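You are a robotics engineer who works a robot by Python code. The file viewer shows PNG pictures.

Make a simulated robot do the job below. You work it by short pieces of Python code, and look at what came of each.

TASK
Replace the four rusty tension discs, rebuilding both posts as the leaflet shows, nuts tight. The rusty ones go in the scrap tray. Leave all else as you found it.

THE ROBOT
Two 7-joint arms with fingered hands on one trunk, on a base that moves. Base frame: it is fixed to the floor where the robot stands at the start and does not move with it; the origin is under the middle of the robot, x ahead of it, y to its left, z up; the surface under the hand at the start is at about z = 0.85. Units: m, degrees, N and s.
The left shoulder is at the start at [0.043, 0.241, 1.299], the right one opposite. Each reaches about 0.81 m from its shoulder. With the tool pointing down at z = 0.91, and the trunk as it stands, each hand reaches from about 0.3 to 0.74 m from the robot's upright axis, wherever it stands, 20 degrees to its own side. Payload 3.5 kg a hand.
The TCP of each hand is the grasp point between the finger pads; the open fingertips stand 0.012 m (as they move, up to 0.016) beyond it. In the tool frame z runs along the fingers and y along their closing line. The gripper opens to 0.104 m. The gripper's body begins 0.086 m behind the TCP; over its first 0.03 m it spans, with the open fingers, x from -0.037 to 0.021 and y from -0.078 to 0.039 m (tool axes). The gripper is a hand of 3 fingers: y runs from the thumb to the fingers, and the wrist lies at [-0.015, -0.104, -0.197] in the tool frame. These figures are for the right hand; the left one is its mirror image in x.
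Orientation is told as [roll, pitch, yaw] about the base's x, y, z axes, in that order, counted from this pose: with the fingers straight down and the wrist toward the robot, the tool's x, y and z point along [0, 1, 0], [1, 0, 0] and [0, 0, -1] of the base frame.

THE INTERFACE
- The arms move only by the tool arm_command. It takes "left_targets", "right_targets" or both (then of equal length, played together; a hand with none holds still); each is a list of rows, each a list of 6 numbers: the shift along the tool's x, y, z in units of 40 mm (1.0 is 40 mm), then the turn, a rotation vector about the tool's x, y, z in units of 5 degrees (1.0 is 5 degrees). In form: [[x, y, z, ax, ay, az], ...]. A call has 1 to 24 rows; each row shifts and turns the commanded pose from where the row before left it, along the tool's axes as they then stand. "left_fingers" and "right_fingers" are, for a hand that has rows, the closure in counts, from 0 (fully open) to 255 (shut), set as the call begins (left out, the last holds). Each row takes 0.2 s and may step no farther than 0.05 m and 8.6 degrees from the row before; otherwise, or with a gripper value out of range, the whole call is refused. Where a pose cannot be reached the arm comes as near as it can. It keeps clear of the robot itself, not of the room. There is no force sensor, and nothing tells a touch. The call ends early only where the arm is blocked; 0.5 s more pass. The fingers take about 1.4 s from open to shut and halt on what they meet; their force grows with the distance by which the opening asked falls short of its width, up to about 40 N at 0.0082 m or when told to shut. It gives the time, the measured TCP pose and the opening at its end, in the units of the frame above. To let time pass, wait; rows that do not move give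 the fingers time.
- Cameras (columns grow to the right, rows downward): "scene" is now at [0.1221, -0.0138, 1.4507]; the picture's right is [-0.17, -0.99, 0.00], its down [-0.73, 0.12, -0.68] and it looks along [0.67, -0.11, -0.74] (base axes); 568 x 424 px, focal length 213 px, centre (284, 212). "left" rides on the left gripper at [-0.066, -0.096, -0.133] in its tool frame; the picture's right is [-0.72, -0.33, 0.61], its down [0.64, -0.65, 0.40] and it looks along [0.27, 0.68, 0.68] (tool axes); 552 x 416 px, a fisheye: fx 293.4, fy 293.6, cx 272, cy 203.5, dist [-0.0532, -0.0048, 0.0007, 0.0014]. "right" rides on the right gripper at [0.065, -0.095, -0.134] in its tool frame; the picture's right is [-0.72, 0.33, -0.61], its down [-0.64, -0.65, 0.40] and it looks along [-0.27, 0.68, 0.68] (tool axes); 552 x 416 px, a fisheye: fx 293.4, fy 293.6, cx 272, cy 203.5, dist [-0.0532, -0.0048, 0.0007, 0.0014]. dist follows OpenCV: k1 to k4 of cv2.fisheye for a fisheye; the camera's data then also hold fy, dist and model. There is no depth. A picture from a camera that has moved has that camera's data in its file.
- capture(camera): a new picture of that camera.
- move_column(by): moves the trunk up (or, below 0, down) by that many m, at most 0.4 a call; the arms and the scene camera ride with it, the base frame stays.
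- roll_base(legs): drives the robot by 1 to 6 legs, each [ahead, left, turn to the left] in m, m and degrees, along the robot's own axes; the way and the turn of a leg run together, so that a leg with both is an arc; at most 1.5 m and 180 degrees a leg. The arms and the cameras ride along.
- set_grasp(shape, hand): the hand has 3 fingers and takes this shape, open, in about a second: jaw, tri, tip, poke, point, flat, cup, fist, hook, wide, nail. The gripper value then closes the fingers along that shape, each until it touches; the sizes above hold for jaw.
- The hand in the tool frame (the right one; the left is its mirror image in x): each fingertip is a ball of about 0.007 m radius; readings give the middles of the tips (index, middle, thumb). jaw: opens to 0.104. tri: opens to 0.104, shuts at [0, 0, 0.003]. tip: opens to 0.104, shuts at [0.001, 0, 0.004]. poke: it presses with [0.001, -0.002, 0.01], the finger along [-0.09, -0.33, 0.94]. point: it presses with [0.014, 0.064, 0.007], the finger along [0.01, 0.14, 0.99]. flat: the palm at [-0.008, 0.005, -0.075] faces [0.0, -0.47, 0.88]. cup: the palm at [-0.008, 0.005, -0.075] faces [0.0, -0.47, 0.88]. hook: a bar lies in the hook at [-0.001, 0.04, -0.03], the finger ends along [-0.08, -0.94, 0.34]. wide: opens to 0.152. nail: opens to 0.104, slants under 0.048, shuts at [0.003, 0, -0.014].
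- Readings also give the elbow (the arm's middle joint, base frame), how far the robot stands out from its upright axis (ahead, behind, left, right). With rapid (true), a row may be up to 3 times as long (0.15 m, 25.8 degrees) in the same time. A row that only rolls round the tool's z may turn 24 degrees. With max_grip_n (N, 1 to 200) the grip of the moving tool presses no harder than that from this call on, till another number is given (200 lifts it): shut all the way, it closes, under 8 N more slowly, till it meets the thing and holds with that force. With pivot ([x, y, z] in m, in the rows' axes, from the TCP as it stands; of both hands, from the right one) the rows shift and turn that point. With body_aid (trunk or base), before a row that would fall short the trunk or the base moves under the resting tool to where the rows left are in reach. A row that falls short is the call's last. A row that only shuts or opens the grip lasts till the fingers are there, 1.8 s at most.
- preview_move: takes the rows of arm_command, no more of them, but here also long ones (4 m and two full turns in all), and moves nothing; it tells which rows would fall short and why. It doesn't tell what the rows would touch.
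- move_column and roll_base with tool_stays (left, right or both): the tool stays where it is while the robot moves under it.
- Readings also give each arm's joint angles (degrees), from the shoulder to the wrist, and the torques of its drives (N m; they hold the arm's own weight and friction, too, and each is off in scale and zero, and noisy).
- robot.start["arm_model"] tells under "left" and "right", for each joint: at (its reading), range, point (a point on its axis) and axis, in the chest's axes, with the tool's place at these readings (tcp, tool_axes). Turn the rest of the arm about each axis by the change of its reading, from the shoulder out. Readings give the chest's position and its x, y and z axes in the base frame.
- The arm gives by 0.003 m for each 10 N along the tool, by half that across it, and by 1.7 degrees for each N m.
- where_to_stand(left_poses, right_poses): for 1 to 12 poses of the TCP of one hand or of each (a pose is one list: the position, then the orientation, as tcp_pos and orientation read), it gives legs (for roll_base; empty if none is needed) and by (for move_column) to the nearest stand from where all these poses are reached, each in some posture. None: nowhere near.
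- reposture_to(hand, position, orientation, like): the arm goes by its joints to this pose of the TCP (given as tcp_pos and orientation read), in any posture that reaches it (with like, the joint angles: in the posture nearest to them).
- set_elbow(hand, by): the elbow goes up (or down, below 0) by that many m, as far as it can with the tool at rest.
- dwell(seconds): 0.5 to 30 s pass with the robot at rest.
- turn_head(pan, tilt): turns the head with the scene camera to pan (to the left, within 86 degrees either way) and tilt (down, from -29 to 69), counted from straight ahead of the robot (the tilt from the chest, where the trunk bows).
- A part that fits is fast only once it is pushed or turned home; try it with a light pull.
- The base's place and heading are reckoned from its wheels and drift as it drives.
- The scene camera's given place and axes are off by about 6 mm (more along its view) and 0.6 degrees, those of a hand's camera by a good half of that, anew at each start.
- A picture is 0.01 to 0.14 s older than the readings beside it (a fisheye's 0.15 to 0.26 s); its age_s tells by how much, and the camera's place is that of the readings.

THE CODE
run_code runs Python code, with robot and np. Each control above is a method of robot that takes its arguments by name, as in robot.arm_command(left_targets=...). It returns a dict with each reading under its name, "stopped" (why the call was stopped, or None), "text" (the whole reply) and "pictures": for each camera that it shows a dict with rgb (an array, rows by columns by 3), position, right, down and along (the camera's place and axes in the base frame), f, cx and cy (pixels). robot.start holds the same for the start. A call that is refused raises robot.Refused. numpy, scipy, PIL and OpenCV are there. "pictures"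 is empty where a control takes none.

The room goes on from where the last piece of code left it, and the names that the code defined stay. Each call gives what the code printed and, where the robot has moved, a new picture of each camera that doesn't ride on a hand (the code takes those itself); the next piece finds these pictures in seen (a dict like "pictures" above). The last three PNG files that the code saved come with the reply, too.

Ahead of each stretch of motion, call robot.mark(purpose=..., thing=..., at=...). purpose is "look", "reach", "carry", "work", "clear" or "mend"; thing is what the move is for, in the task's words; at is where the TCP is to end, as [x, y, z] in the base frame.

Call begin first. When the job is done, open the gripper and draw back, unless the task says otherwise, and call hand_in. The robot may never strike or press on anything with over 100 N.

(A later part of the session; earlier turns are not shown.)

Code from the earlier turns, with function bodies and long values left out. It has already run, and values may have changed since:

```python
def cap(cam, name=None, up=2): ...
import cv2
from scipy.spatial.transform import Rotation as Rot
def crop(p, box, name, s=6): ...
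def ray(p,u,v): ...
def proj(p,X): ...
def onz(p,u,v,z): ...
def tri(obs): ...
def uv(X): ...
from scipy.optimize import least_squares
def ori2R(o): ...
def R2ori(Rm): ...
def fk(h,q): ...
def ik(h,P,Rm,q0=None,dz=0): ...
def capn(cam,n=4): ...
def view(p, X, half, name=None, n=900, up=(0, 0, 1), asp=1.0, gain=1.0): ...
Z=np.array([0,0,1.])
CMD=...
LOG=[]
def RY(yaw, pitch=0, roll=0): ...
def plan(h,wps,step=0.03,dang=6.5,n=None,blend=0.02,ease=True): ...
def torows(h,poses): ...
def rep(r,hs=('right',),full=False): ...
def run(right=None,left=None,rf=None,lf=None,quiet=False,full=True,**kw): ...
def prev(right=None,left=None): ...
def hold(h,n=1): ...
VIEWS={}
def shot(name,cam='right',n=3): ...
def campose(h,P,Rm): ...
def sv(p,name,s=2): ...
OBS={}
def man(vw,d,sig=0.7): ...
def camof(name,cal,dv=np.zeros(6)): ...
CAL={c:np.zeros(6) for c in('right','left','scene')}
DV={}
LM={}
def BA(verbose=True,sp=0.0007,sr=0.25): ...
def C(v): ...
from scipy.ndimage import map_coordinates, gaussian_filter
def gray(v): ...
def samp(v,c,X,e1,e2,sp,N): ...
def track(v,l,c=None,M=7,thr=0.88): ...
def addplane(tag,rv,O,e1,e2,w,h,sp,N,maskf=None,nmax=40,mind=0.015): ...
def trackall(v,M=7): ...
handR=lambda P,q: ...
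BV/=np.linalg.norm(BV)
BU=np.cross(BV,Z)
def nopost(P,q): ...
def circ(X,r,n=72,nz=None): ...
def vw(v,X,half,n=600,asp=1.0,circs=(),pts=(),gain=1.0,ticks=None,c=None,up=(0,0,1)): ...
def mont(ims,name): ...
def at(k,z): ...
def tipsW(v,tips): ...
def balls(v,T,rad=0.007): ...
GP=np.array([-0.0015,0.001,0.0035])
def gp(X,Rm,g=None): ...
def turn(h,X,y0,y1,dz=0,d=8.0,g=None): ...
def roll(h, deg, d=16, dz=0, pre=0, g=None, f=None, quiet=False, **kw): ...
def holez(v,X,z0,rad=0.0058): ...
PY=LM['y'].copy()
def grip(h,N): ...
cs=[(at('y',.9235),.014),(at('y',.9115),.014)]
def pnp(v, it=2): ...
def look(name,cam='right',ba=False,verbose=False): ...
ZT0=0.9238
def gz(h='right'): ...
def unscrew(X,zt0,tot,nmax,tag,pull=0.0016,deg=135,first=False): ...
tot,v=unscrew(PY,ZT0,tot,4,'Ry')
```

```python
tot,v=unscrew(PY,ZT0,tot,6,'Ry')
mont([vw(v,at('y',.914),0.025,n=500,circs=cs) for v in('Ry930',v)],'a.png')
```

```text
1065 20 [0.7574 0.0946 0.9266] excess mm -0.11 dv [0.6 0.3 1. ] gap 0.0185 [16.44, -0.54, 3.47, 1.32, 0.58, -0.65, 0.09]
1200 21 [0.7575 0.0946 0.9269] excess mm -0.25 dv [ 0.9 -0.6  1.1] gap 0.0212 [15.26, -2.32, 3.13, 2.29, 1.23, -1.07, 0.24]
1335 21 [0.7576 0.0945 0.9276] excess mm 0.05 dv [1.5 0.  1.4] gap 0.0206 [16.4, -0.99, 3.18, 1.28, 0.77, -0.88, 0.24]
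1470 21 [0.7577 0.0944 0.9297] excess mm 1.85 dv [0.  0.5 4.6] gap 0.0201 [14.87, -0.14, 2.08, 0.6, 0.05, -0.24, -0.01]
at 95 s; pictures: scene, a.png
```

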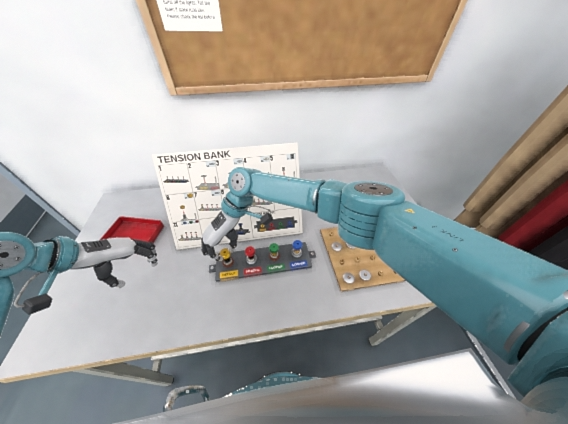

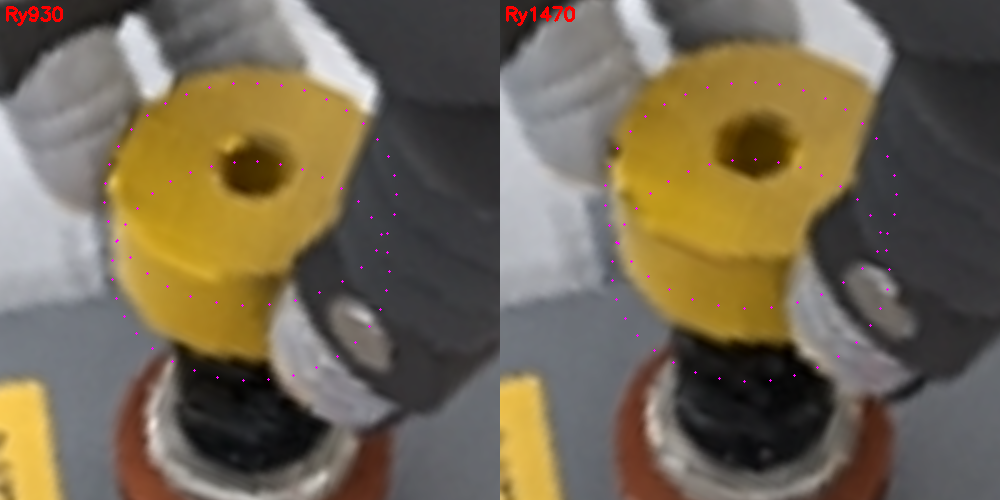

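```python
for c,r in LOG[3:]:
    print(r['t'],((np.array(r['right_tcp_pos'])-c['right'][0])*1e3).round(1),np.degrees(Rot.from_matrix(ori2R(r['right_orientation'])@c['right'][1].T).as_rotvec()).round(1),r['chest position'][2],r['right_joint angles'][:3])
S3=shot('S3','scene',6)
crop(S3,(310,212,430,300),'a.png',10)
```

```text
10.0 [ 0.2 -0.5 -0.2] [-0.2  0.1 -0.1] 1.2981 [56.8, -12.4, -81.4]
13.6 [-0.7  0.6  0.3] [ 0.3  0.3 -0.1] 1.2997 [70.0, 2.0, -87.2]
17.0 [ 0.4 -1.   2.1] [ 0.1  0.1 -0.2] 1.2996 [59.9, -11.9, -85.1]
18.3 [ 0.5 -1.1  0.2] [-0.   0.1  0.1] 1.2995 [59.9, -11.9, -85.3]
21.8 [ 0.1 -0.   0.9] [ 0.5 -0.  -0.1] 1.2994 [70.7, -5.2, -84.8]
25.3 [-1.5 -3.7  0.1] [ 0.2 -0.3  0. ] 1.3005 [61.0, -11.3, -87.1]
26.8 [-1.6 -3.5 -0.1] [-0.1 -0.1  0.3] 1.3004 [61.0, -11.3, -87.2]
30.2 [ 0.4 -0.5 -1.7] [ 0.3 -0.4 -0.1] 1.2998 [70.9, -5.1, -85.1]
33.7 [ 0.2 -0.4  1.4] [ 0.   0.  -0.2] 1.2991 [62.3, -11.7, -88.2]
35.0 [-1.1 -1.1 -0.9] [-0.1  0.1 -0.2] 1.2991 [62.3, -11.7, -88.3]
38.3 [0.8 0.5 0.2] [ 0.4 -0.3 -0.3] 1.2996 [71.4, -4.7, -86.5]
41.8 [-0.8 -1.9  2. ] [-0.1 -0.1 -0.3] 1.3002 [61.5, -11.6, -87.3]
43.0 [-0.5 -2.   2.2] [-0.1 -0.1 -0.3] 1.3002 [61.6, -11.6, -87.3]
46.2 [-1.   1.3  1.2] [ 0.5 -0.4 -0.3] 1.3 [71.2, -4.1, -86.0]
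49.9 [-1.2 -2.5  2.1] [-0.1  0.1 -0.7] 1.3011 [63.2, -11.7, -89.2]
51.4 [-0.8 -2.2  1.8] [-0.2  0.  -0.6] 1.3011 [63.2, -11.7, -89.3]
54.7 [ 1.5  1.2 -0.6] [ 0.2 -0.3 -0. ] 1.2999 [72.1, -5.0, -87.3]
58.2 [0.5 0.5 1.5] [ 0.  -0.1 -0.2] 1.3002 [62.9, -11.8, -88.5]
59.7 [ 0.4 -1.9  2.4] [ 0.1 -0.1 -0.4] 1.3002 [62.8, -11.8, -88.5]
63.0 [-1.   0.7 -0.1] [ 0.5  0.1 -0.4] 1.3007 [71.6, -4.8, -86.6]
66.5 [-1.  -2.3  2.6] [ 0.2 -0.1 -0.7] 1.2997 [62.1, -11.6, -87.3]
68.0 [ 0.9 -0.6  2.8] [ 0.2 -0.1 -0.7] 1.2997 [62.0, -11.6, -87.3]
71.2 [ 0.1 -0.9  1.5] [ 0.4 -0.5 -0.4] 1.3 [71.4, -3.9, -85.8]
74.8 [-1.5  0.3  2.2] [ 0.   0.  -0.6] 1.3003 [63.0, -11.8, -88.6]
76.2 [-1.7  0.2  1.8] [-0.2  0.1 -0.5] 1.3003 [63.1, -11.8, -88.7]
79.4 [-0.1 -0.3  0.4] [ 0.4  0.4 -0.6] 1.2995 [71.9, -4.4, -86.5]
82.9 [-1.5 -1.5  3.8] [ 0.1  0.2 -1. ] 1.3004 [62.6, -11.7, -87.8]
84.0 [-1.2 -2.   3.9] [-0.   0.1 -0.7] 1.3005 [62.7, -11.7, -87.9]
87.3 [0.6 0.6 2.4] [ 0.6  0.1 -0.9] 1.3 [71.7, -4.2, -86.0]
90.9 [ 1.  -1.   4.3] [ 0.1  0.1 -0.7] 1.3017 [64.2, -11.7, -89.8]
92.2 [ 1.8 -0.5  4.1] [ 0.2  0.1 -0.8] 1.3016 [64.3, -11.7, -89.7]
95.4 [-1.3 -0.3  4.8] [ 0.2  0.1 -0.6] 1.3013 [72.4, -4.1, -87.1]
at 95 s; pictures: a.png
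```

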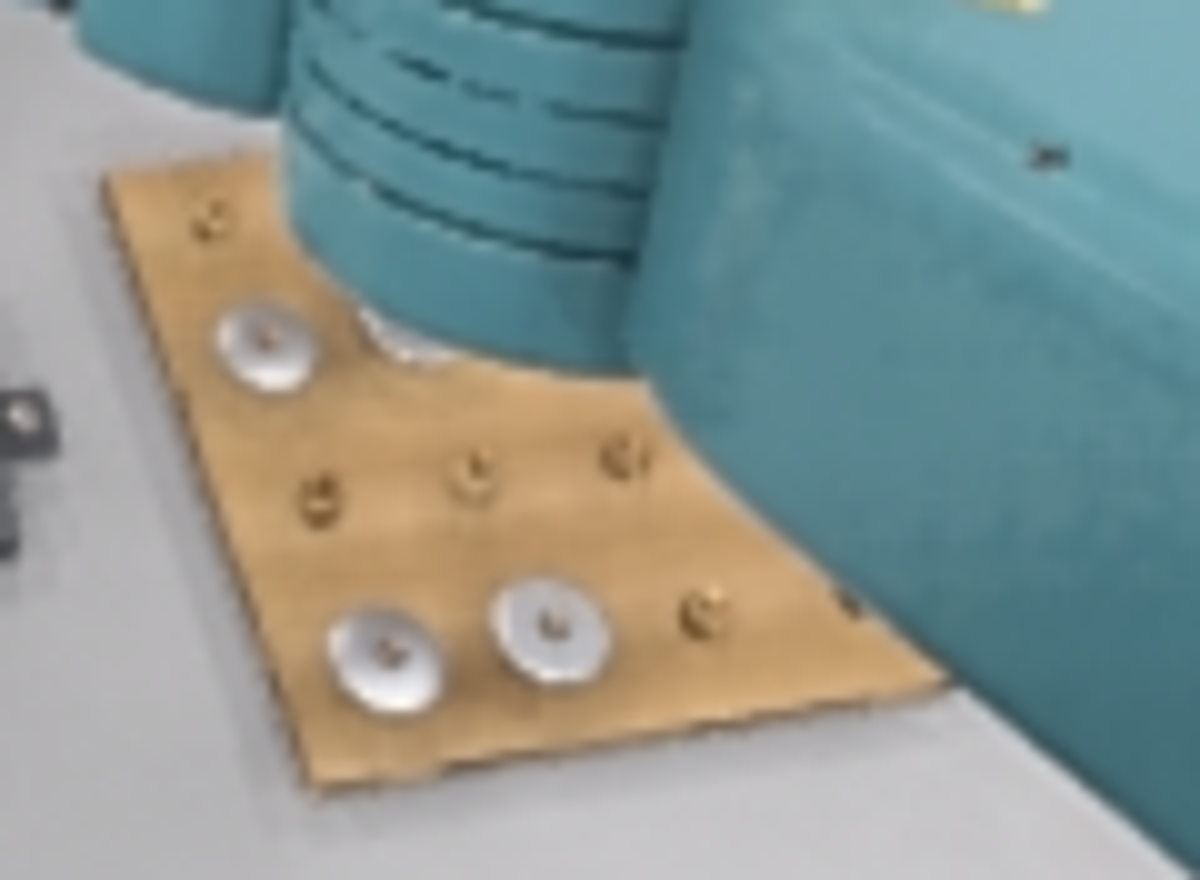

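```python
def resync(h,dp,dr=(0,0,0)):
    CMD[h][0]=CMD[h][0]+np.array(dp);CMD[h][1]=Rot.from_rotvec(np.radians(dr)).as_matrix()@CMD[h][1]
resync('right',[0,0,0.0045],[0,0,-0.7])
D={}
for k,o in dict(d1=[('S3',348.1,277.5),('R1',354/2,769/2),('R3',819/2,775/2)],d2=[('S3',364.6,274.5),('R1',427/2,804/2),('R3',846/2,767/2)],d3=[('S3',336.1,246),('R1',429/2,621/2),('R2',583/2,799/2)]).items():
    D[k],e=tri([(C(v),u,w) for v,u,w in o]);print(k,D[k],e)
def topv(v,X,half,n=600,circs=(),gain=1.0):
    c=C(v);a=(np.arange(n)-n/2)*2*half/n;gx,gy=np.meshgrid(a,a);P=np.asarray(X)-gx[...,None]*BV-gy[...,None]*BU
    w=proj(c,P).astype(np.float32);im=np.clip(cv2.remap(VIEWS[v]['rgb'],w[...,0],w[...,1],cv2.INTER_CUBIC)*gain,0,255).astype(np.uint8)
    for cc in circs:
        for Q in circ(*cc[:2],n=36):
            d=Q-c['position'];Q=c['position']+d*(X[2]-c['position'][2])/d[2]
            cv2.circle(im,(int(round(n/2-(Q-X)@BV*n/2/half)),int(round(n/2-(Q-X)@BU*n/2/half))),1,(255,0,255),-1)
    cv2.putText(im,v,(5,20),0,0.6,(255,0,0),2);return im
Xc=(D['d1']+D['d3'])/2+0.025*BU-0.07*BV;Xc[2]=0.862
cs=[(D[k],.016) for k in D]
mont([topv(v,Xc,0.125,750,cs) for v in('R1','S3')],'a.png')
mont([topv(v,Xc,0.125,750,cs) for v in('R2','R3')],'b.png')
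```

```text
d1 [ 0.567  -0.2065  0.8688] [array([0.1, 0.1]), array([-0.7,  0.2]), array([ 0.2, -0.5])]
d2 [ 0.5538 -0.2539  0.8717] [array([0.1, 0.1]), array([-0.6,  0.3]), array([ 0.2, -0.5])]
d3 [ 0.6704 -0.235   0.8705] [array([0.1, 0. ]), array([-0.5,  0.2]), array([ 0.3, -0.3])]
at 95 s; pictures: a.png, b.png
```

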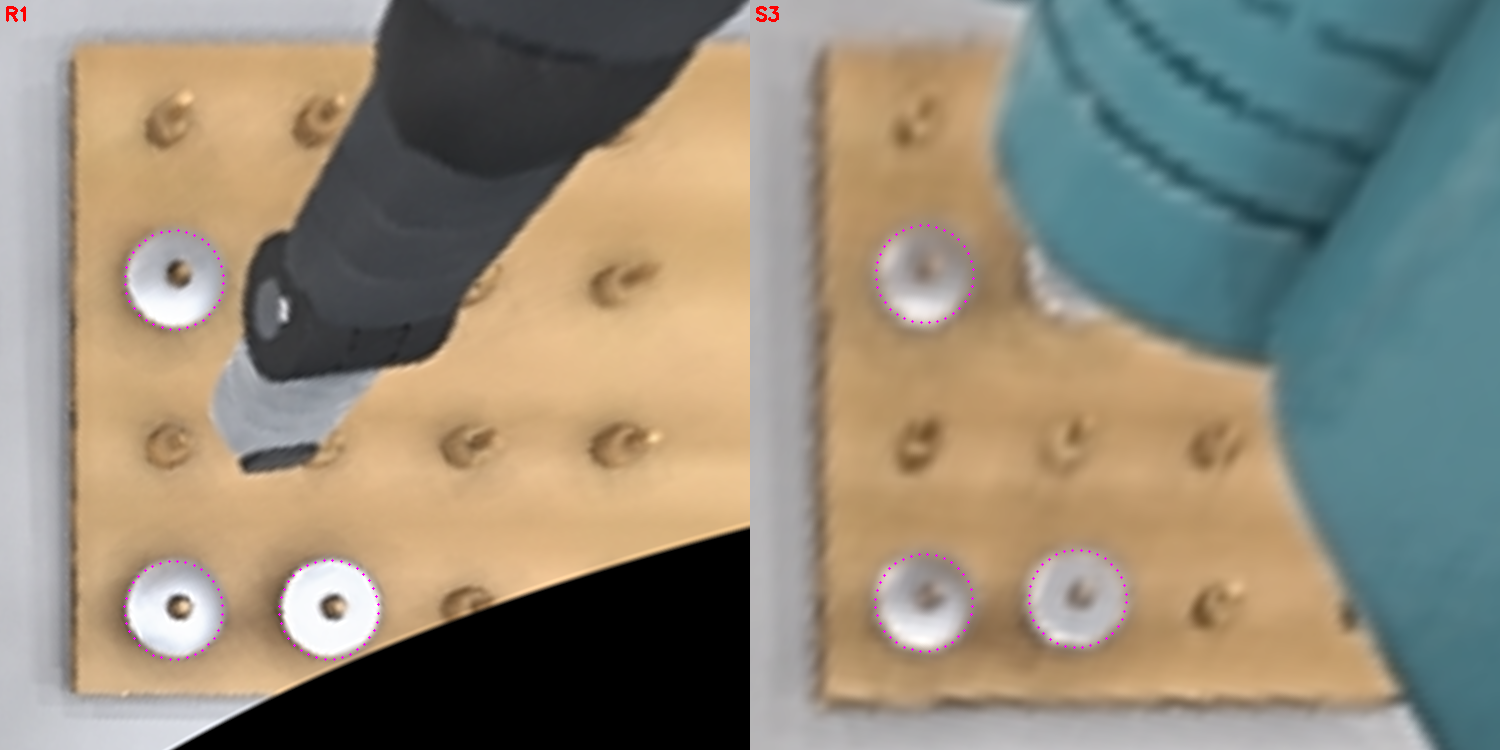

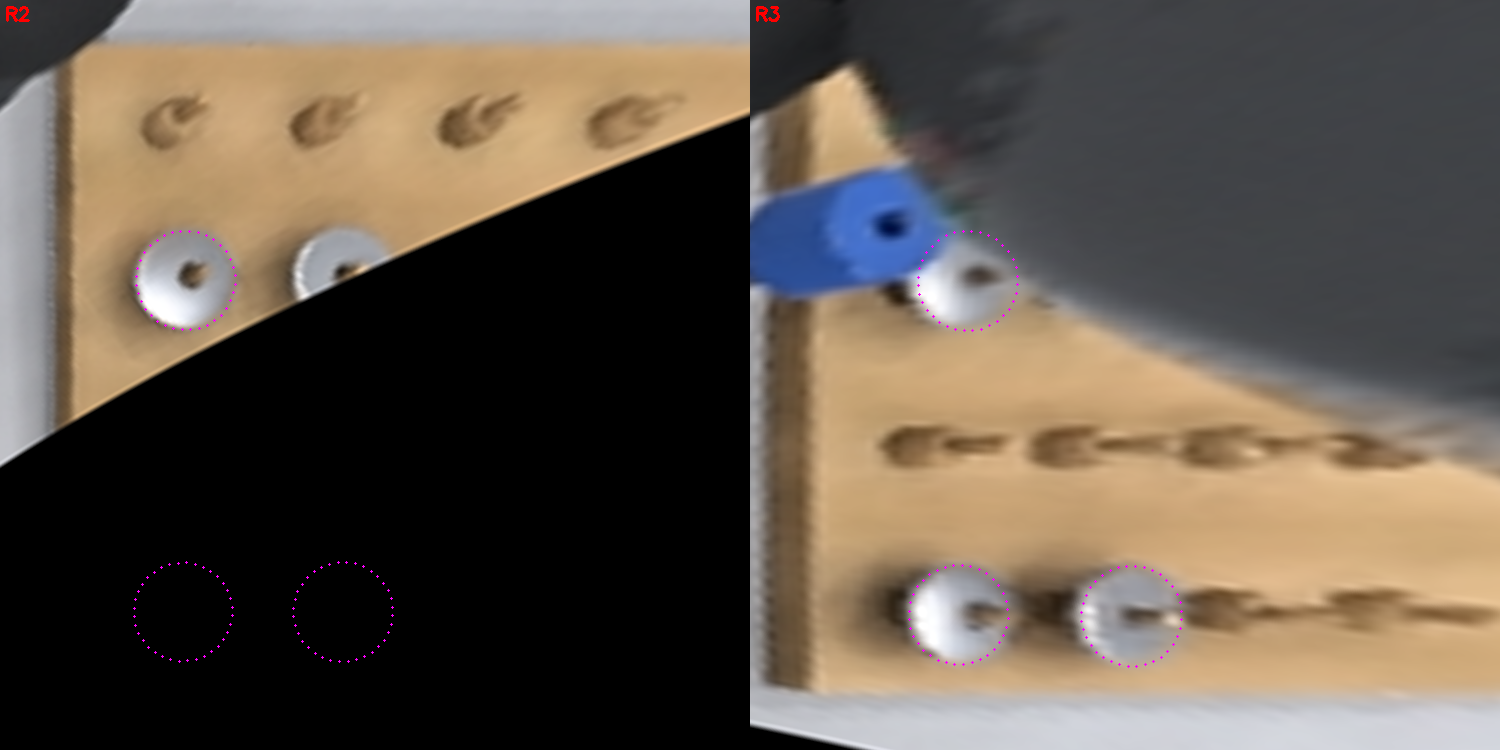

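```python
def toolpose(v):
    P,Rm=VIEWS[v]['cmd'];dv=DV.get(v,np.zeros(6));return P+dv[:3],Rot.from_rotvec(dv[3:]).as_matrix()@Rm
def intool(v,X): P,Rm=toolpose(v);return Rm.T@(np.asarray(X)-P)
def fromtool(v,g): P,Rm=toolpose(v);return P+Rm@np.asarray(g)
Q,w=holez('Ry1470',PY,.9297);nutT=intool('Ry1470',Q);print('nut top in tool',nutT)
PEG0=D['d1'].copy();cu=(D['d3']-D['d1'])/2;cv_=-BV*0.05;cu[2]=0;print(np.linalg.norm(cu))
def peg(i,j,z=0.0): 
    X=PEG0+i*cu+j*cv_;return np.array([X[0],X[1],z])
P=CMD['right'][0];Rm=CMD['right'][1]
tgt=gp(peg(2,3,0.903),RY(30),nutT)
pr=plan('right',[(P+0.012*Z,Rm)],step=0.005,ease=False)
CM=[CMD['right'][0].copy(),CMD['right'][1].copy()];CMD['right']=list(pr[-1])
pr+=plan('right',[(P+0.055*Z,Rm),(tgt[0]+0.06*Z+0.03*BV,RY(33)),tgt],step=0.035,blend=0.04);CMD['right']=CM
print(len(pr));prev(right=pr)
robot.mark(purpose="carry",thing="yellow nut",at=tgt[0].tolist())
r=run(right=pr)
look('Rn1');look('Ln1','left')
sv(VIEWS['Rn1'],'a.png')
cs=[(peg(2,3,.867),.007),(peg(2,3,.878),.002),(fromtool('Rn1',nutT),.014)]
mont([vw('Rn1',peg(2,3,.885),0.04,n=750,circs=cs),vw('Ln1',at('y',.9),0.04,n=750,gain=1.2)],'b.png')
```

```text
nut top in tool [-0.0021  0.0008  0.0014]
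0.05360250355300306
22
every row is in reach
right fingertips at the last pose, as now bent (base frame): [[0.64, -0.368, 0.901], [0.644, -0.385, 0.901], [0.608, -0.384, 0.902]]
right t 100.1 tcp [0.6271, -0.3789, 0.9051] err mm [-1.5 -1.3  0.7] deg [ 0.  -0.1 -0.1] gap 0.0207 stopped None
  tips [[0.0056, 0.0151, 0.0038], [-0.0107, 0.015, 0.0039], [0.0, -0.0208, 0.0013]] 
  q [70.0, 73.3, -98.7, 92.4, 92.6, -22.6, -16.9] tq [8.1, 4.59, 3.78, 0.74, 0.17, 0.42, 0.11] chest [0.3139, 0.1181, 1.2991]
Rn1 landmarks 3 dv [0.3 0.5 0.6] [ 0.24 -0.03 -0.15]
Ln1 landmarks 41 dv [-0.2 -0.2 -0.2] [-0.02  0.    0.11]
at 100 s; pictures: scene, a.png, b.png
```

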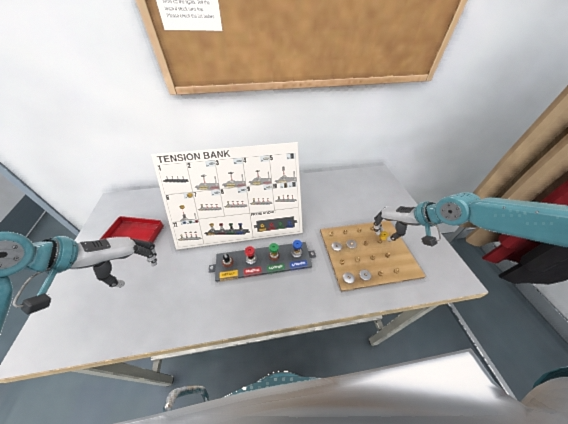

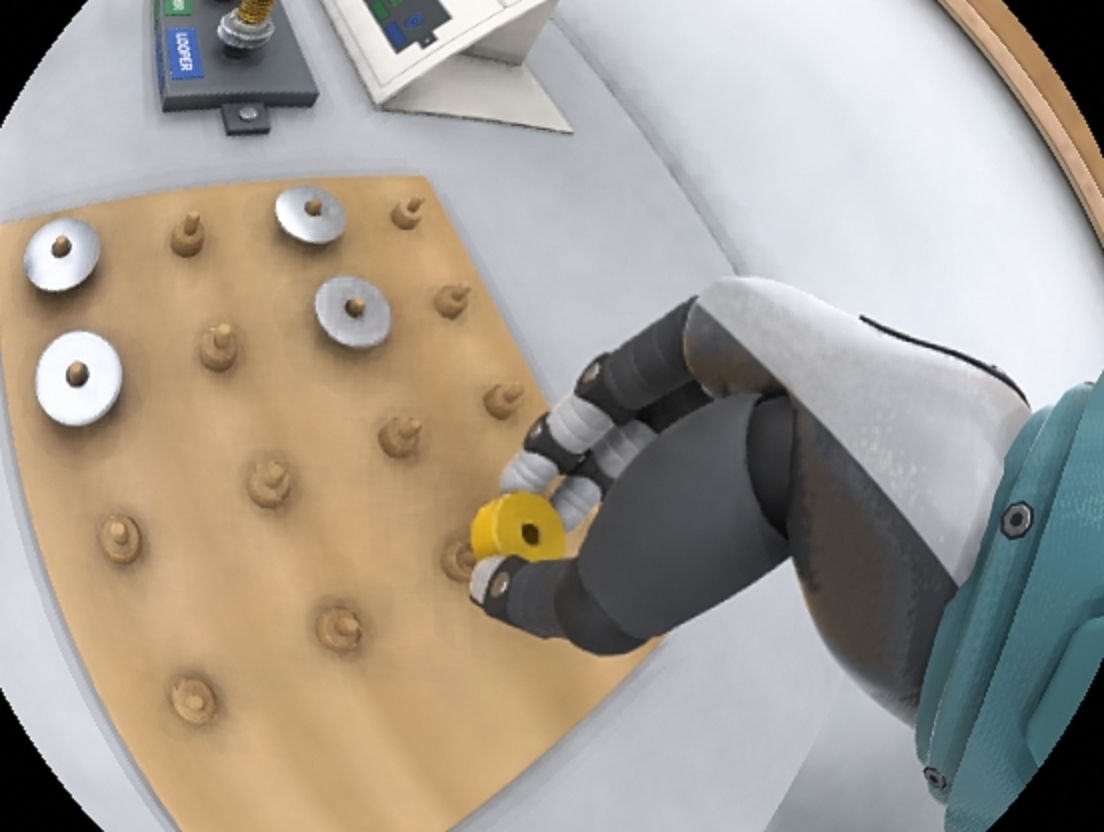

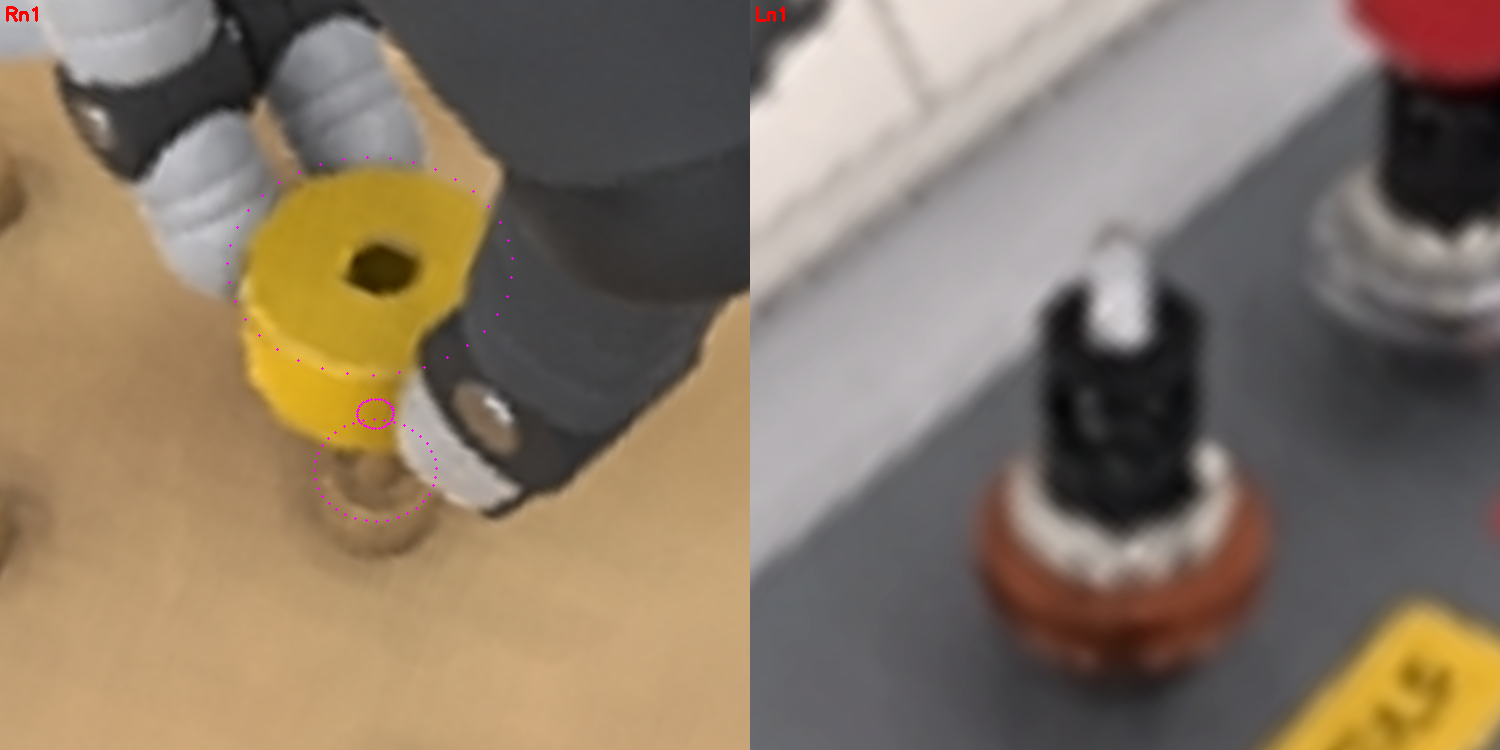

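```python
cs=[(peg(i,j,.867),.007) for i in range(4) for j in range(1,4)]+[(peg(i,j,.860),.007) for i in range(4) for j in range(1,4)]+[(peg(i,0,.869),.016) for i in(0,2)]+[(peg(i,1,.872),.016) for i in(0,2)]
mont([vw('Rn1',peg(2,0,.87),0.022,n=500,circs=cs),vw('Rn1',peg(2,1,.87),0.022,n=500,circs=cs),vw('Rn1',peg(2,2,.87),0.022,n=500,circs=cs)],'a.png')
mont([vw('Rn1',peg(0,0,.87),0.022,n=500,circs=cs),vw('Rn1',peg(0,1,.87),0.022,n=500,circs=cs),vw('Rn1',peg(3,1,.87),0.022,n=500,circs=cs)],'b.png')
mont([vw('Rn1',at('b',.875),0.025,n=600),vw('Rn1',fromtool('Rn1',nutT)-.005*Z,0.022,n=600)],'c.png')
```

```text
at 100 s; pictures: a.png, b.png, c.png
```

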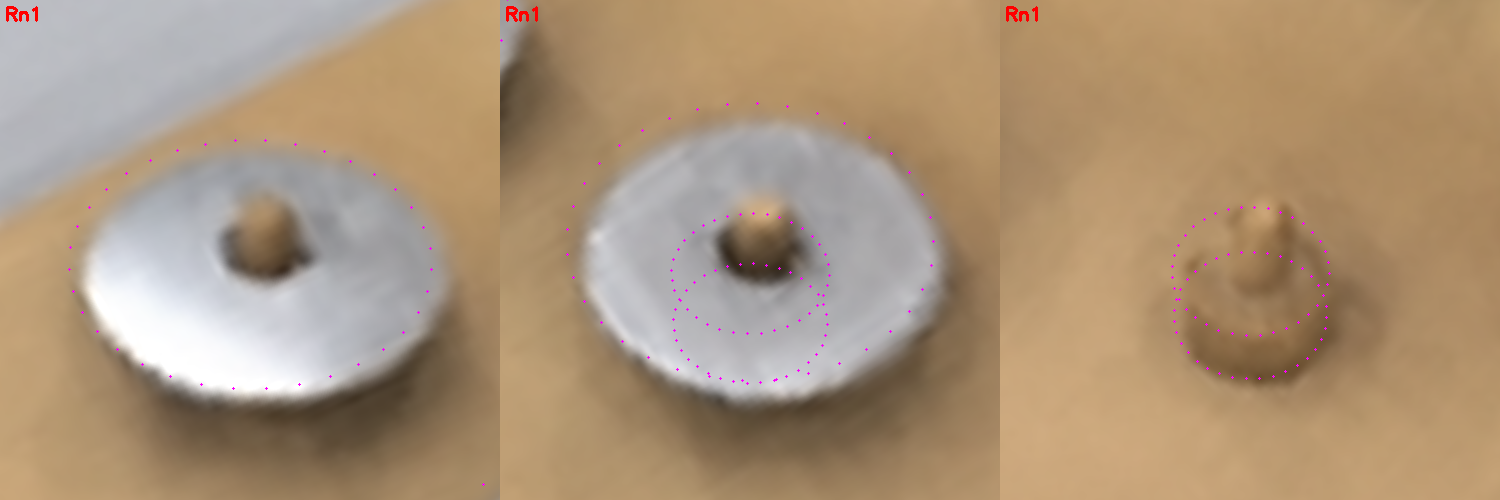

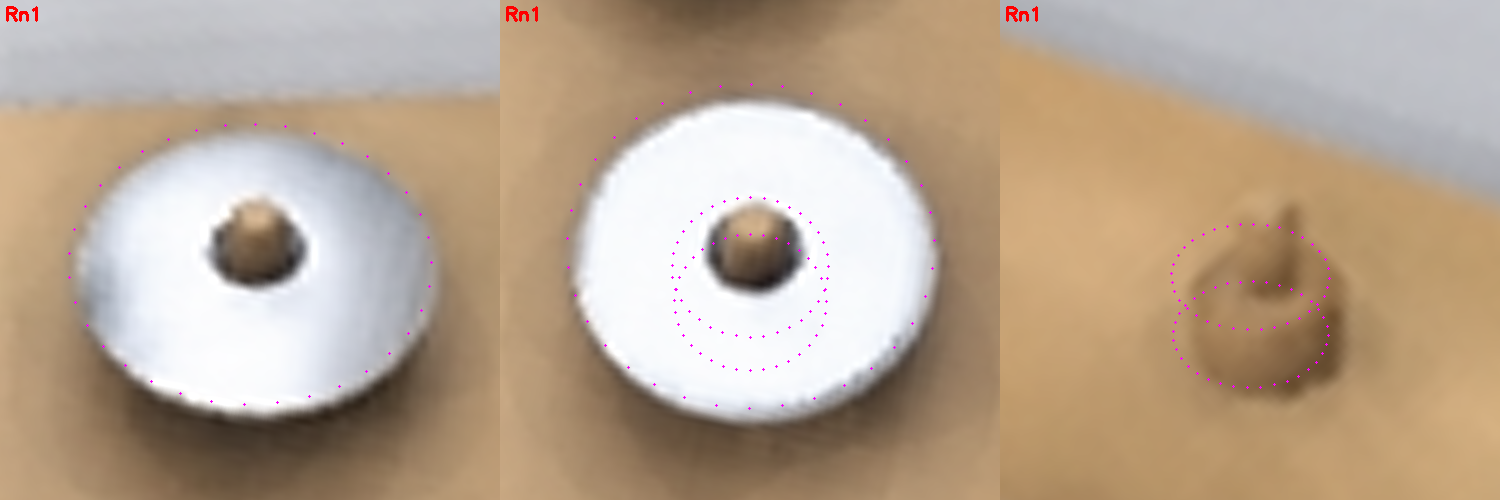

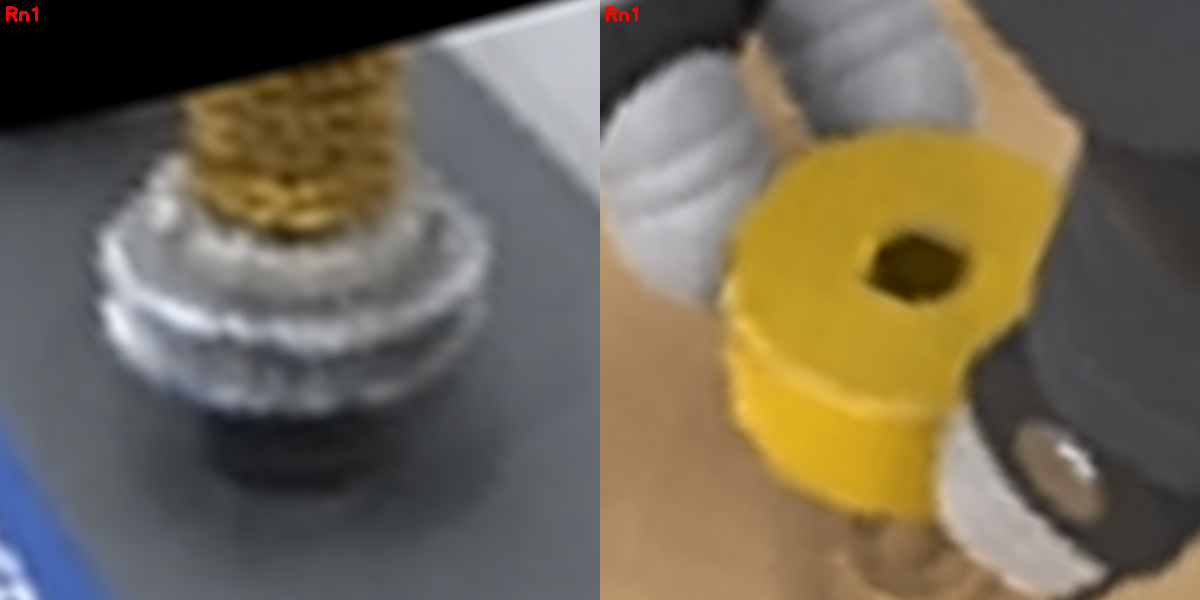

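```python
def chan(v,kind):
    a=VIEWS[v]['rgb'].astype(np.float32);R_,G_,B_=a[...,0],a[...,1],a[...,2];s=a.sum(2)+30
    if kind=='steelwood': return (B_-R_)/s*300+a.mean(2)*0.15
    if kind=='yellow': return (np.minimum(R_,G_)-B_)/s*300
    if kind=='green': return (G_-np.maximum(R_,B_))/s*400
    if kind=='rust': return (R_-G_)/s*400
    if kind=='dark': return -a.max(2)
    if kind=='bright': return a.mean(2)
def edges(v,Pw,Nw,ch,c=None,rng=3.0,thr=4):
    # Pw: 3D contour points, Nw: same points pushed outward; returns measured image points of inside->outside fall
    c=c or C(v);a=proj(c,Pw);n=proj(c,Nw)-a
    t=np.gradient(a,axis=0);nn=np.stack([t[:,1],-t[:,0]],1);nn/=np.linalg.norm(nn,axis=1,keepdims=True)+1e-9
    nn*=np.sign(np.sum(nn*n,1,keepdims=True))
    s=np.arange(-rng-1,rng+1.01,0.25);q=a[:,None]+s[None,:,None]*nn[:,None]
    prof=map_coordinates(ch,[q[...,1],q[...,0]],order=3,mode='nearest');g=-np.gradient(gaussian_filter(prof,(0,2)),axis=1)*4
    g[:,:4]=-1;g[:,-4:]=-1;i=g.argmax(1);k=np.arange(len(a));gm=g[k,i];i=np.clip(i,1,len(s)-2)
    o=(g[k,i-1]-g[k,i+1])/(2*(g[k,i-1]+g[k,i+1]-2*g[k,i])-1e-9)
    ok=(gm>thr)&(i>4)&(i<len(s)-5)&(a[:,0]>2)&(a[:,0]<ch.shape[1]-3)&(a[:,1]>2)&(a[:,1]<ch.shape[0]-3)
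    return a+(s[i]+0.25*o)[:,None]*nn,nn,ok,gm
def sil(c,X,R_,h,nz=None,n=90):
    # silhouette of a cylinder: top centre X, radius R_, height h
    nz=Z if nz is None else nz/np.linalg.norm(nz);P=circ(X,R_,n,nz);N=(P-X)/R_
    near=(N@(c['position']-X))>R_
    P=P-near[:,None]*h*nz;return P,P+N*0.0005,near
def fitcyl(v,X,R_,h,kind,c=None,freeR=False,rng=3,mask=None,thr=4,nz=None,ret=False):
    c=c or C(v);ch=chan(v,kind);X=np.array(X,float)
    for it in range(4):
        P,N,near=sil(c,X,R_,h,nz);m,nn,ok,gm=edges(v,P,N,ch,c,rng if it<2 else 2,thr)
        ok&=(near==np.roll(near,1))&(near==np.roll(near,-1))
        if mask is not None: ok&=mask(m,nn)
        if ok.sum()<10: return None
        Nn=(N-P)/0.0005
        def f(d): return np.sum((proj(c,P+[d[0]*1e-3,d[1]*1e-3,0]+Nn*(d[2]*1e-3 if freeR else 0))-m)*nn,1)[ok]
        s=least_squares(f,np.zeros(3),loss='cauchy',f_scale=0.4);X[:2]+=s.x[:2]*1e-3
        if freeR: R_+=s.x[2]*1e-3
    return X,R_,int(ok.sum()),float(np.median(np.abs(s.fun)))
man('Rn1',dict(sr=(247,113),lbr=(381,108)))
D['d4']=peg(2,1,.871)
for k in D: LM[k]=D[k].copy()
use=dict(R1=['d1','d2','d3'],R2=['d3'],R3=['d1'],Rn1=['d1','d2','d3','d4'],S1=['d1','d2','d3','d4'],S3=['d1','d2','d3'])
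for it in range(2):
  for v,ks in use.items():
    for k in ks:
        o=fitcyl(v,LM[k],.016,.001,'steelwood',freeR=True)
        if o:
            OBS[(v,k)]=(*proj(C(v),o[0]),0.3)
            if it: print(v,k,o)
  for v in list(VIEWS):
    if v.startswith('Ry') or v in('R7','R9','L3','L4','L5','L6','L8','Ln1'):
        for kk in [kk for kk in OBS if kk[0]==v]: OBS.pop(kk)
  OBS.pop(('R5','y'),None)
  BA(it==1,sp=0.001,sr=0.6)
for k in ['d1','d2','d3','d4','y','g','sr']: print(k,LM[k])
```

```text
R1 d1 (array([ 0.5673, -0.207 ,  0.8676]), np.float64(0.015979424637677382), 86, 0.10365857246324979)
R1 d2 (array([ 0.5537, -0.255 ,  0.869 ]), np.float64(0.0159095770638143), 77, 0.07662326137773993)
R1 d3 (array([ 0.6712, -0.2363,  0.8673]), np.float64(0.016006343656235437), 86, 0.07224885729353572)
R2 d3 (array([ 0.6711, -0.2364,  0.8673]), np.float64(0.015812933030699985), 86, 0.09621068358783477)
R3 d1 (array([ 0.567 , -0.2072,  0.8676]), np.float64(0.015716087250529556), 86, 0.24220107575687663)
Rn1 d1 (array([ 0.5674, -0.207 ,  0.8676]), np.float64(0.01585279905234868), 86, 0.09995259056389874)
Rn1 d2 (array([ 0.5538, -0.255 ,  0.869 ]), np.float64(0.015895806182961585), 86, 0.07326281728929283)
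Rn1 d3 (array([ 0.6709, -0.2363,  0.8673]), np.float64(0.015818389547417665), 86, 0.12325164264712477)
Rn1 d4 (array([ 0.658 , -0.2839,  0.8682]), np.float64(0.015869845134538884), 86, 0.11886836147675889)
S1 d1 (array([ 0.567 , -0.2066,  0.8676]), np.float64(0.016034021984988125), 86, 0.11873021406276427)
S1 d2 (array([ 0.5542, -0.2547,  0.869 ]), np.float64(0.016315654945068942), 86, 0.0898305095488505)
S1 d3 (array([ 0.6713, -0.2364,  0.8673]), np.float64(0.016181418636887376), 86, 0.0811838083305809)
S1 d4 (array([ 0.6585, -0.2843,  0.8682]), np.float64(0.01618476336240479), 86, 0.10966553720532077)
S3 d1 (array([ 0.5668, -0.2065,  0.8676]), np.float64(0.015829514456971148), 86, 0.1345260011259693)
S3 d2 (array([ 0.5539, -0.2549,  0.869 ]), np.float64(0.016453536969398195), 86, 0.081972492405057)
S3 d3 (array([ 0.6711, -0.2365,  0.8673]), np.float64(0.016380363478218724), 86, 0.09983763201659522)
right mm [-1.8  3.4  2.4] deg [ 0.19 -0.14  0.27] sd [0.9 0.9 2.7] [0.22 0.22 0.21]
left mm [ 4.4 -2.4 -2.7] deg [-0.15 -0.13  0.02] sd [1.3 1.3 2.7] [0.29 0.3  0.3 ]
scene mm [-5.3 -0.7 -1.2] deg [-0.65 -0.04 -0.41] sd [3.  2.7 3.4] [0.31 0.23 0.13]
L1 57 med px 0.09 dv [0.1 0.  0.1] [0.09 0.13 0.02]
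L2 48 med px 0.08 dv [0.1 0.3 0. ] [-0.1  -0.02  0.05]
R1 55 med px 0.06 dv [-0.6  0.1 -0.1] [ 0.06 -0.09  0.12]
R2 63 med px 0.06 dv [-0.  -0.6 -0.9] [ 0.07  0.21 -0.16]
R3 46 med px 0.03 dv [-0.9 -0.3  0.4] [-0.18  0.08  0.29]
R4 47 med px 0.04 dv [ 0.6  1.1 -0.4] [-0.05 -0.01 -0.07]
R5 16 med px 0.08 dv [-0.3  0.1 -0.3] [ 0.23  0.09 -1.53]
R6 47 med px 0.03 dv [0.4 0.3 0.9] [ 0.35 -0.12  1.12]
R8 47 med px 0.04 dv [ 0.3 -1.2 -0.5] [ 0.15 -0.22  0.22]
Rn1 9 med px 0.12 dv [0.3 0.1 0.7] [ 0.16 -0.01 -0.04]
S1 52 med px 0.20 dv [0. 0. 0.] [0. 0. 0.]
S3 3 med px 0.06 dv [0. 0. 0.] [0. 0. 0.]
d1 [ 0.5673 -0.207   0.8676]
d2 [ 0.5538 -0.255   0.869 ]
d3 [ 0.6711 -0.2363  0.8673]
d4 [ 0.658  -0.2839  0.8682]
y [0.7576 0.0947 0.9227]
g [ 0.7203 -0.0401  0.9211]
sr [ 0.6867 -0.1564  0.8543]
at 100 s; pictures: none, as the robot has not moved
```

```python
cu=(LM['d3']-LM['d1']+LM['d4']-LM['d2'])/4;cu[2]=0;cv_=np.cross(cu,Z);cv_*=0.05/np.linalg.norm(cv_)
PEG0=np.mean([LM['d1'],LM['d2']-cv_,LM['d3']-2*cu,LM['d4']-2*cu-cv_],0);print(cu,cv_,PEG0)
def fit3(v,X,parts,nz=None,c=None,sz=0.5,stilt=6,rng=3,hole=None,iters=5):
    # parts: list of dict(dz,R,h,kind,sign,mask,thr) ; 5-dof pose fit. X: top centre.
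    c=c or C(v);X0=np.array(X,float);n0=Z if nz is None else nz;x=np.zeros(5);chs=[chan(v,p['kind'])*p.get('sign',1) for p in parts]
    def pose(x): n=n0+np.array([np.radians(x[3]),np.radians(x[4]),0]);return X0+x[:3]*1e-3,n/np.linalg.norm(n)
    for it in range(iters):
        Xc,n=pose(x);dat=[]
        for p,ch in zip(parts,chs):
            P,N,near=sil(c,Xc+n*p.get('dz',0),p['R'],p.get('h',0),n);m,nn,ok,gm=edges(v,P,N,ch,c,rng if it<3 else 2,p.get('thr',4))
            if p.get('h',0)>0: ok&=(near==np.roll(near,1))&(near==np.roll(near,-1))
            if p.get('arc')=='near': ok&=near
            if p.get('arc')=='far': ok&=~near
            if 'mask' in p: ok&=p['mask'](m,nn)
            dat.append((near,m,nn,ok))
        def f(x):
            Xc,n=pose(x);o=[]
            for p,(near,m,nn,ok) in zip(parts,dat):
                P=circ(Xc+n*p.get('dz',0),p['R'],90,n)-near[:,None]*p.get('h',0)*n
                e=np.sum((proj(c,P)-m)*nn,1)[ok]/0.35*p.get('w',1);q=e**2/2+1e-12;o.append(e*np.sqrt(np.log1p(q)/q)*0.5)
            return np.r_[np.concatenate(o),x[2]/sz,x[3:]/stilt]
        x=least_squares(f,x).x
    Xc,n=pose(x);return dict(X=Xc,n=n,tilt=x[3:].round(1),cnt=[int(d[3].sum()) for d in dat],res=float(np.median(np.abs(f(x)))*.7),pts=[d[1][d[3]] for d in dat])
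def showfit(v,o,parts,half=0.022,n=600,extra=(),c=None,gain=1.0):
    cs=list(extra)
    for p in parts:
        cs.append((o['X']+o['n']*p.get('dz',0),p['R'],o['n']))
        if p.get('h',0)>0.0015: cs.append((o['X']+o['n']*(p.get('dz',0)-p['h']),p['R'],o['n']))
    return vw(v,o['X']-0.004*Z,half,n=n,circs=cs,c=c,gain=gain)
def nutparts(col): return [dict(R=.0137,h=.0118,dz=-.0002,kind=col,thr=10),dict(R=.0036,kind='dark',thr=8)]
o=fit3('Rn1',fromtool('Rn1',nutT+[0,-.002,0]),nutparts('yellow'),sz=1.0)
print({k:o[k] for k in o if k!='pts'},intool('Rn1',o['X']))
o0=fit3('R8',at('y',.9243),nutparts('yellow'),sz=1.0);print({k:o0[k] for k in o0 if k!='pts'})
cs=[(peg(i,j,.866),.007) for i in range(4) for j in range(1,4)]+[(peg(i,j,.8595),.007) for i in range(4) for j in range(1,4)]
mont([showfit('Rn1',o,nutparts('yellow'),extra=cs,half=.028,n=750),showfit('R8',o0,nutparts('yellow'),n=750,half=.028)],'a.png')
mont([vw('Rn1',peg(i,j,.868),0.014,n=375,circs=cs,pts=[peg(i,j,.876)]) for i,j in((2,2),(1,3),(3,2),(0,3))],'b.png')
```

```text
[ 0.052  -0.0146  0.    ] [-0.0135 -0.0481  0.    ] [ 0.5673 -0.2069  0.868 ]
{'X': array([ 0.629 , -0.3798,  0.903 ]), 'n': array([ 0.051 , -0.0071,  0.9987]), 'tilt': array([ 2.9, -0.4]), 'cnt': [58, 90], 'res': 0.29500656141629955} [-0.0023 -0.0005  0.0021]
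{'X': array([0.7575, 0.0964, 0.9253]), 'n': array([0.0192, 0.0041, 0.9998]), 'tilt': array([1.1, 0.2]), 'cnt': [85, 90], 'res': 0.37439994551639716}
at 100 s; pictures: a.png, b.png
```

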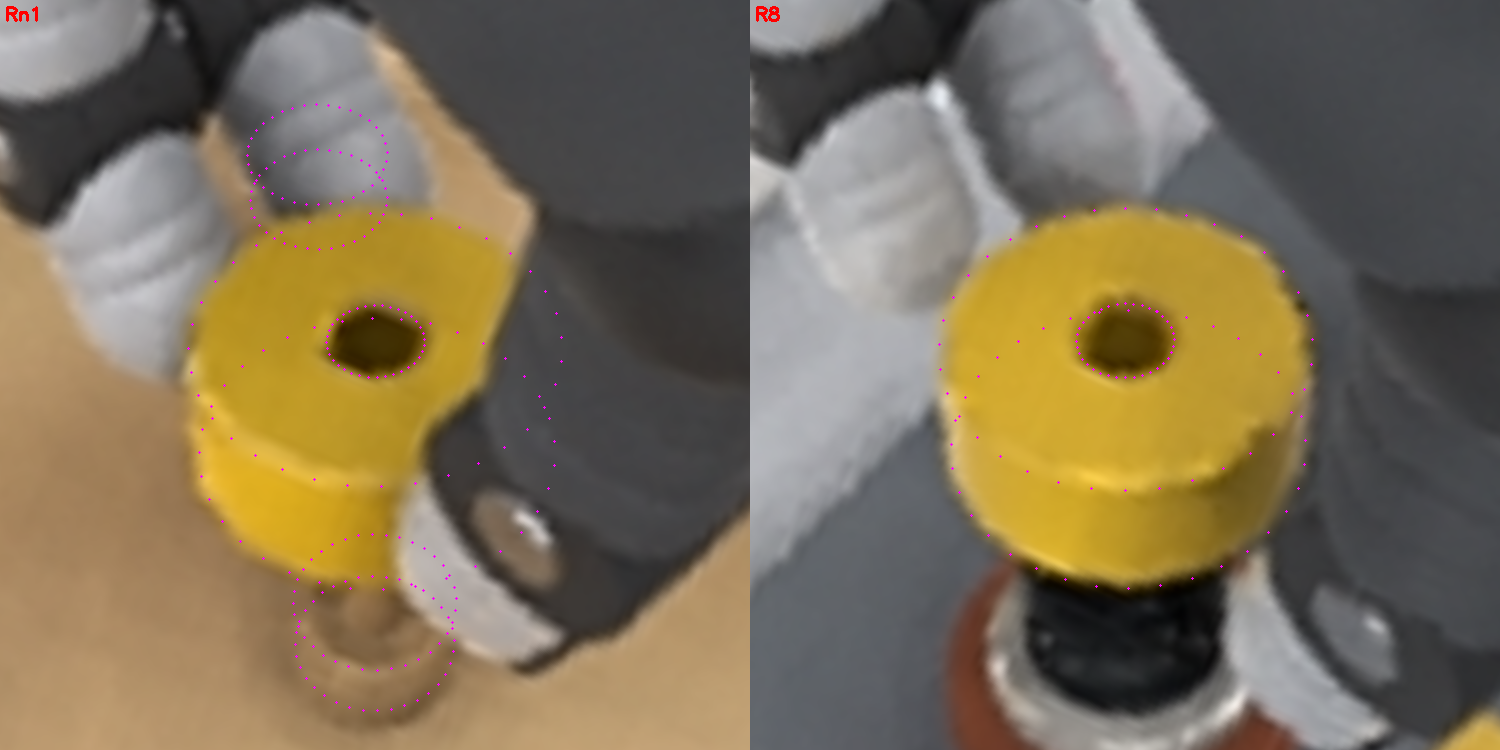

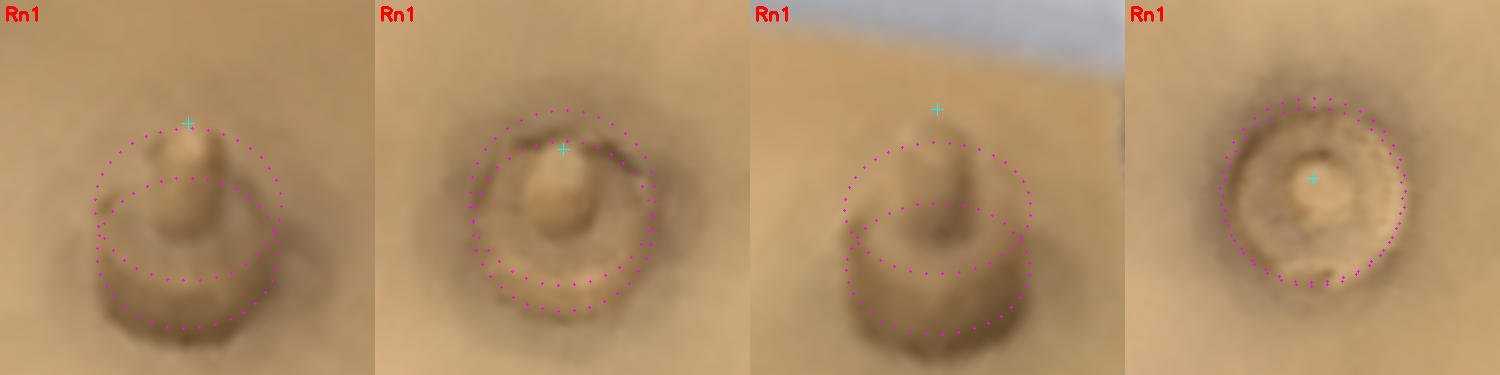

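```python
def mv(h,d,**kw): return plan(h,[(CMD[h][0]+np.asarray(d,float),None)],**kw)
P=CMD['right'][0].copy();d=np.array([.0015,-.0006,0])
pr=plan('right',[(P+d-.008*Z,None),(P+d-.0235*Z,None)],step=0.005)
robot.mark(purpose="carry",thing="yellow nut",at=pr[-1][0].tolist())
r=run(right=pr)
def pnp(v,it=2,discs=None):
    for k in range(it):
        n=trackall(v,M=9 if k==0 else 5)
        for dk in (BOARD if discs is None else discs):
            OBS.pop((v,dk),None);c=C(v);w=proj(c,LM[dk])
            if VIEWS[v]['cam']!='right' or not(15<w[0]<535 and 15<w[1]<400) or (LM[dk]-c['position'])@c['along']<0 or np.linalg.norm(LM[dk]-c['position'])>0.3: continue
            o=fitcyl(v,LM[dk],.0159,.001,'steelwood',rng=4 if k==0 else 2,thr=8)
            if o and o[2]>65 and o[3]<0.25: OBS[(v,dk)]=(*proj(c,o[0]),0.3);n+=1
        ls=[l for l in LM if (v,l) in OBS]
        if not ls: DV[v]=np.zeros(6);return 0
        X=np.array([LM[l] for l in ls]);o=np.array([OBS[(v,l)][:2] for l in ls])
        def f(d):
            e=(proj(camof(v,CAL,d*1e-3),X)-o)/0.2;nn=np.sum(e**2,1,keepdims=True)/4+1e-12
            return np.r_[(e*np.sqrt(np.log1p(nn)/nn)).ravel(),d[:3]/1.2,d[3:]/np.array([6,6,14.])]
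        DV[v]=least_squares(f,DV.get(v,np.zeros(6))*1e3).x*1e-3
    return n
BOARD=['d1','d2','d3','d4']
look('Rn2')
o=fit3('Rn2',peg(2,3,.8785),nutparts('yellow'),sz=0.5);print({k:o[k] for k in o if k!='pts'},intool('Rn2',o['X']),peg(2,3))
mont([showfit('Rn2',o,nutparts('yellow'),extra=cs,half=.028,n=750)],'a.png')
```

```text
right t 101.8 tcp [0.6297, -0.3794, 0.8834] err mm [-0.4 -1.2  2.5] deg [-0.  -0.2 -0.1] gap 0.0209 stopped None
  tips [[0.0059, 0.0138, 0.0049], [-0.0107, 0.015, 0.0039], [-0.0012, -0.0202, 0.0018]] 
  q [67.0, 70.9, -98.4, 89.0, 94.9, -20.0, -20.0] tq [7.04, 4.87, 1.93, 0.35, 0.0, -0.15, 0.1] chest [0.3141, 0.1194, 1.2987]
Rn2 landmarks 0 dv [0. 0. 0.] [0. 0. 0.]
{'X': array([ 0.6303, -0.381 ,  0.8787]), 'n': array([-0.0476, -0.0505,  0.9976]), 'tilt': array([-2.7, -2.9]), 'cnt': [60, 90], 'res': 0.27857002041120055} [-0.0028 -0.0005  0.0022] [ 0.6308 -0.3805  0.    ]
at 102 s; pictures: scene, a.png
```

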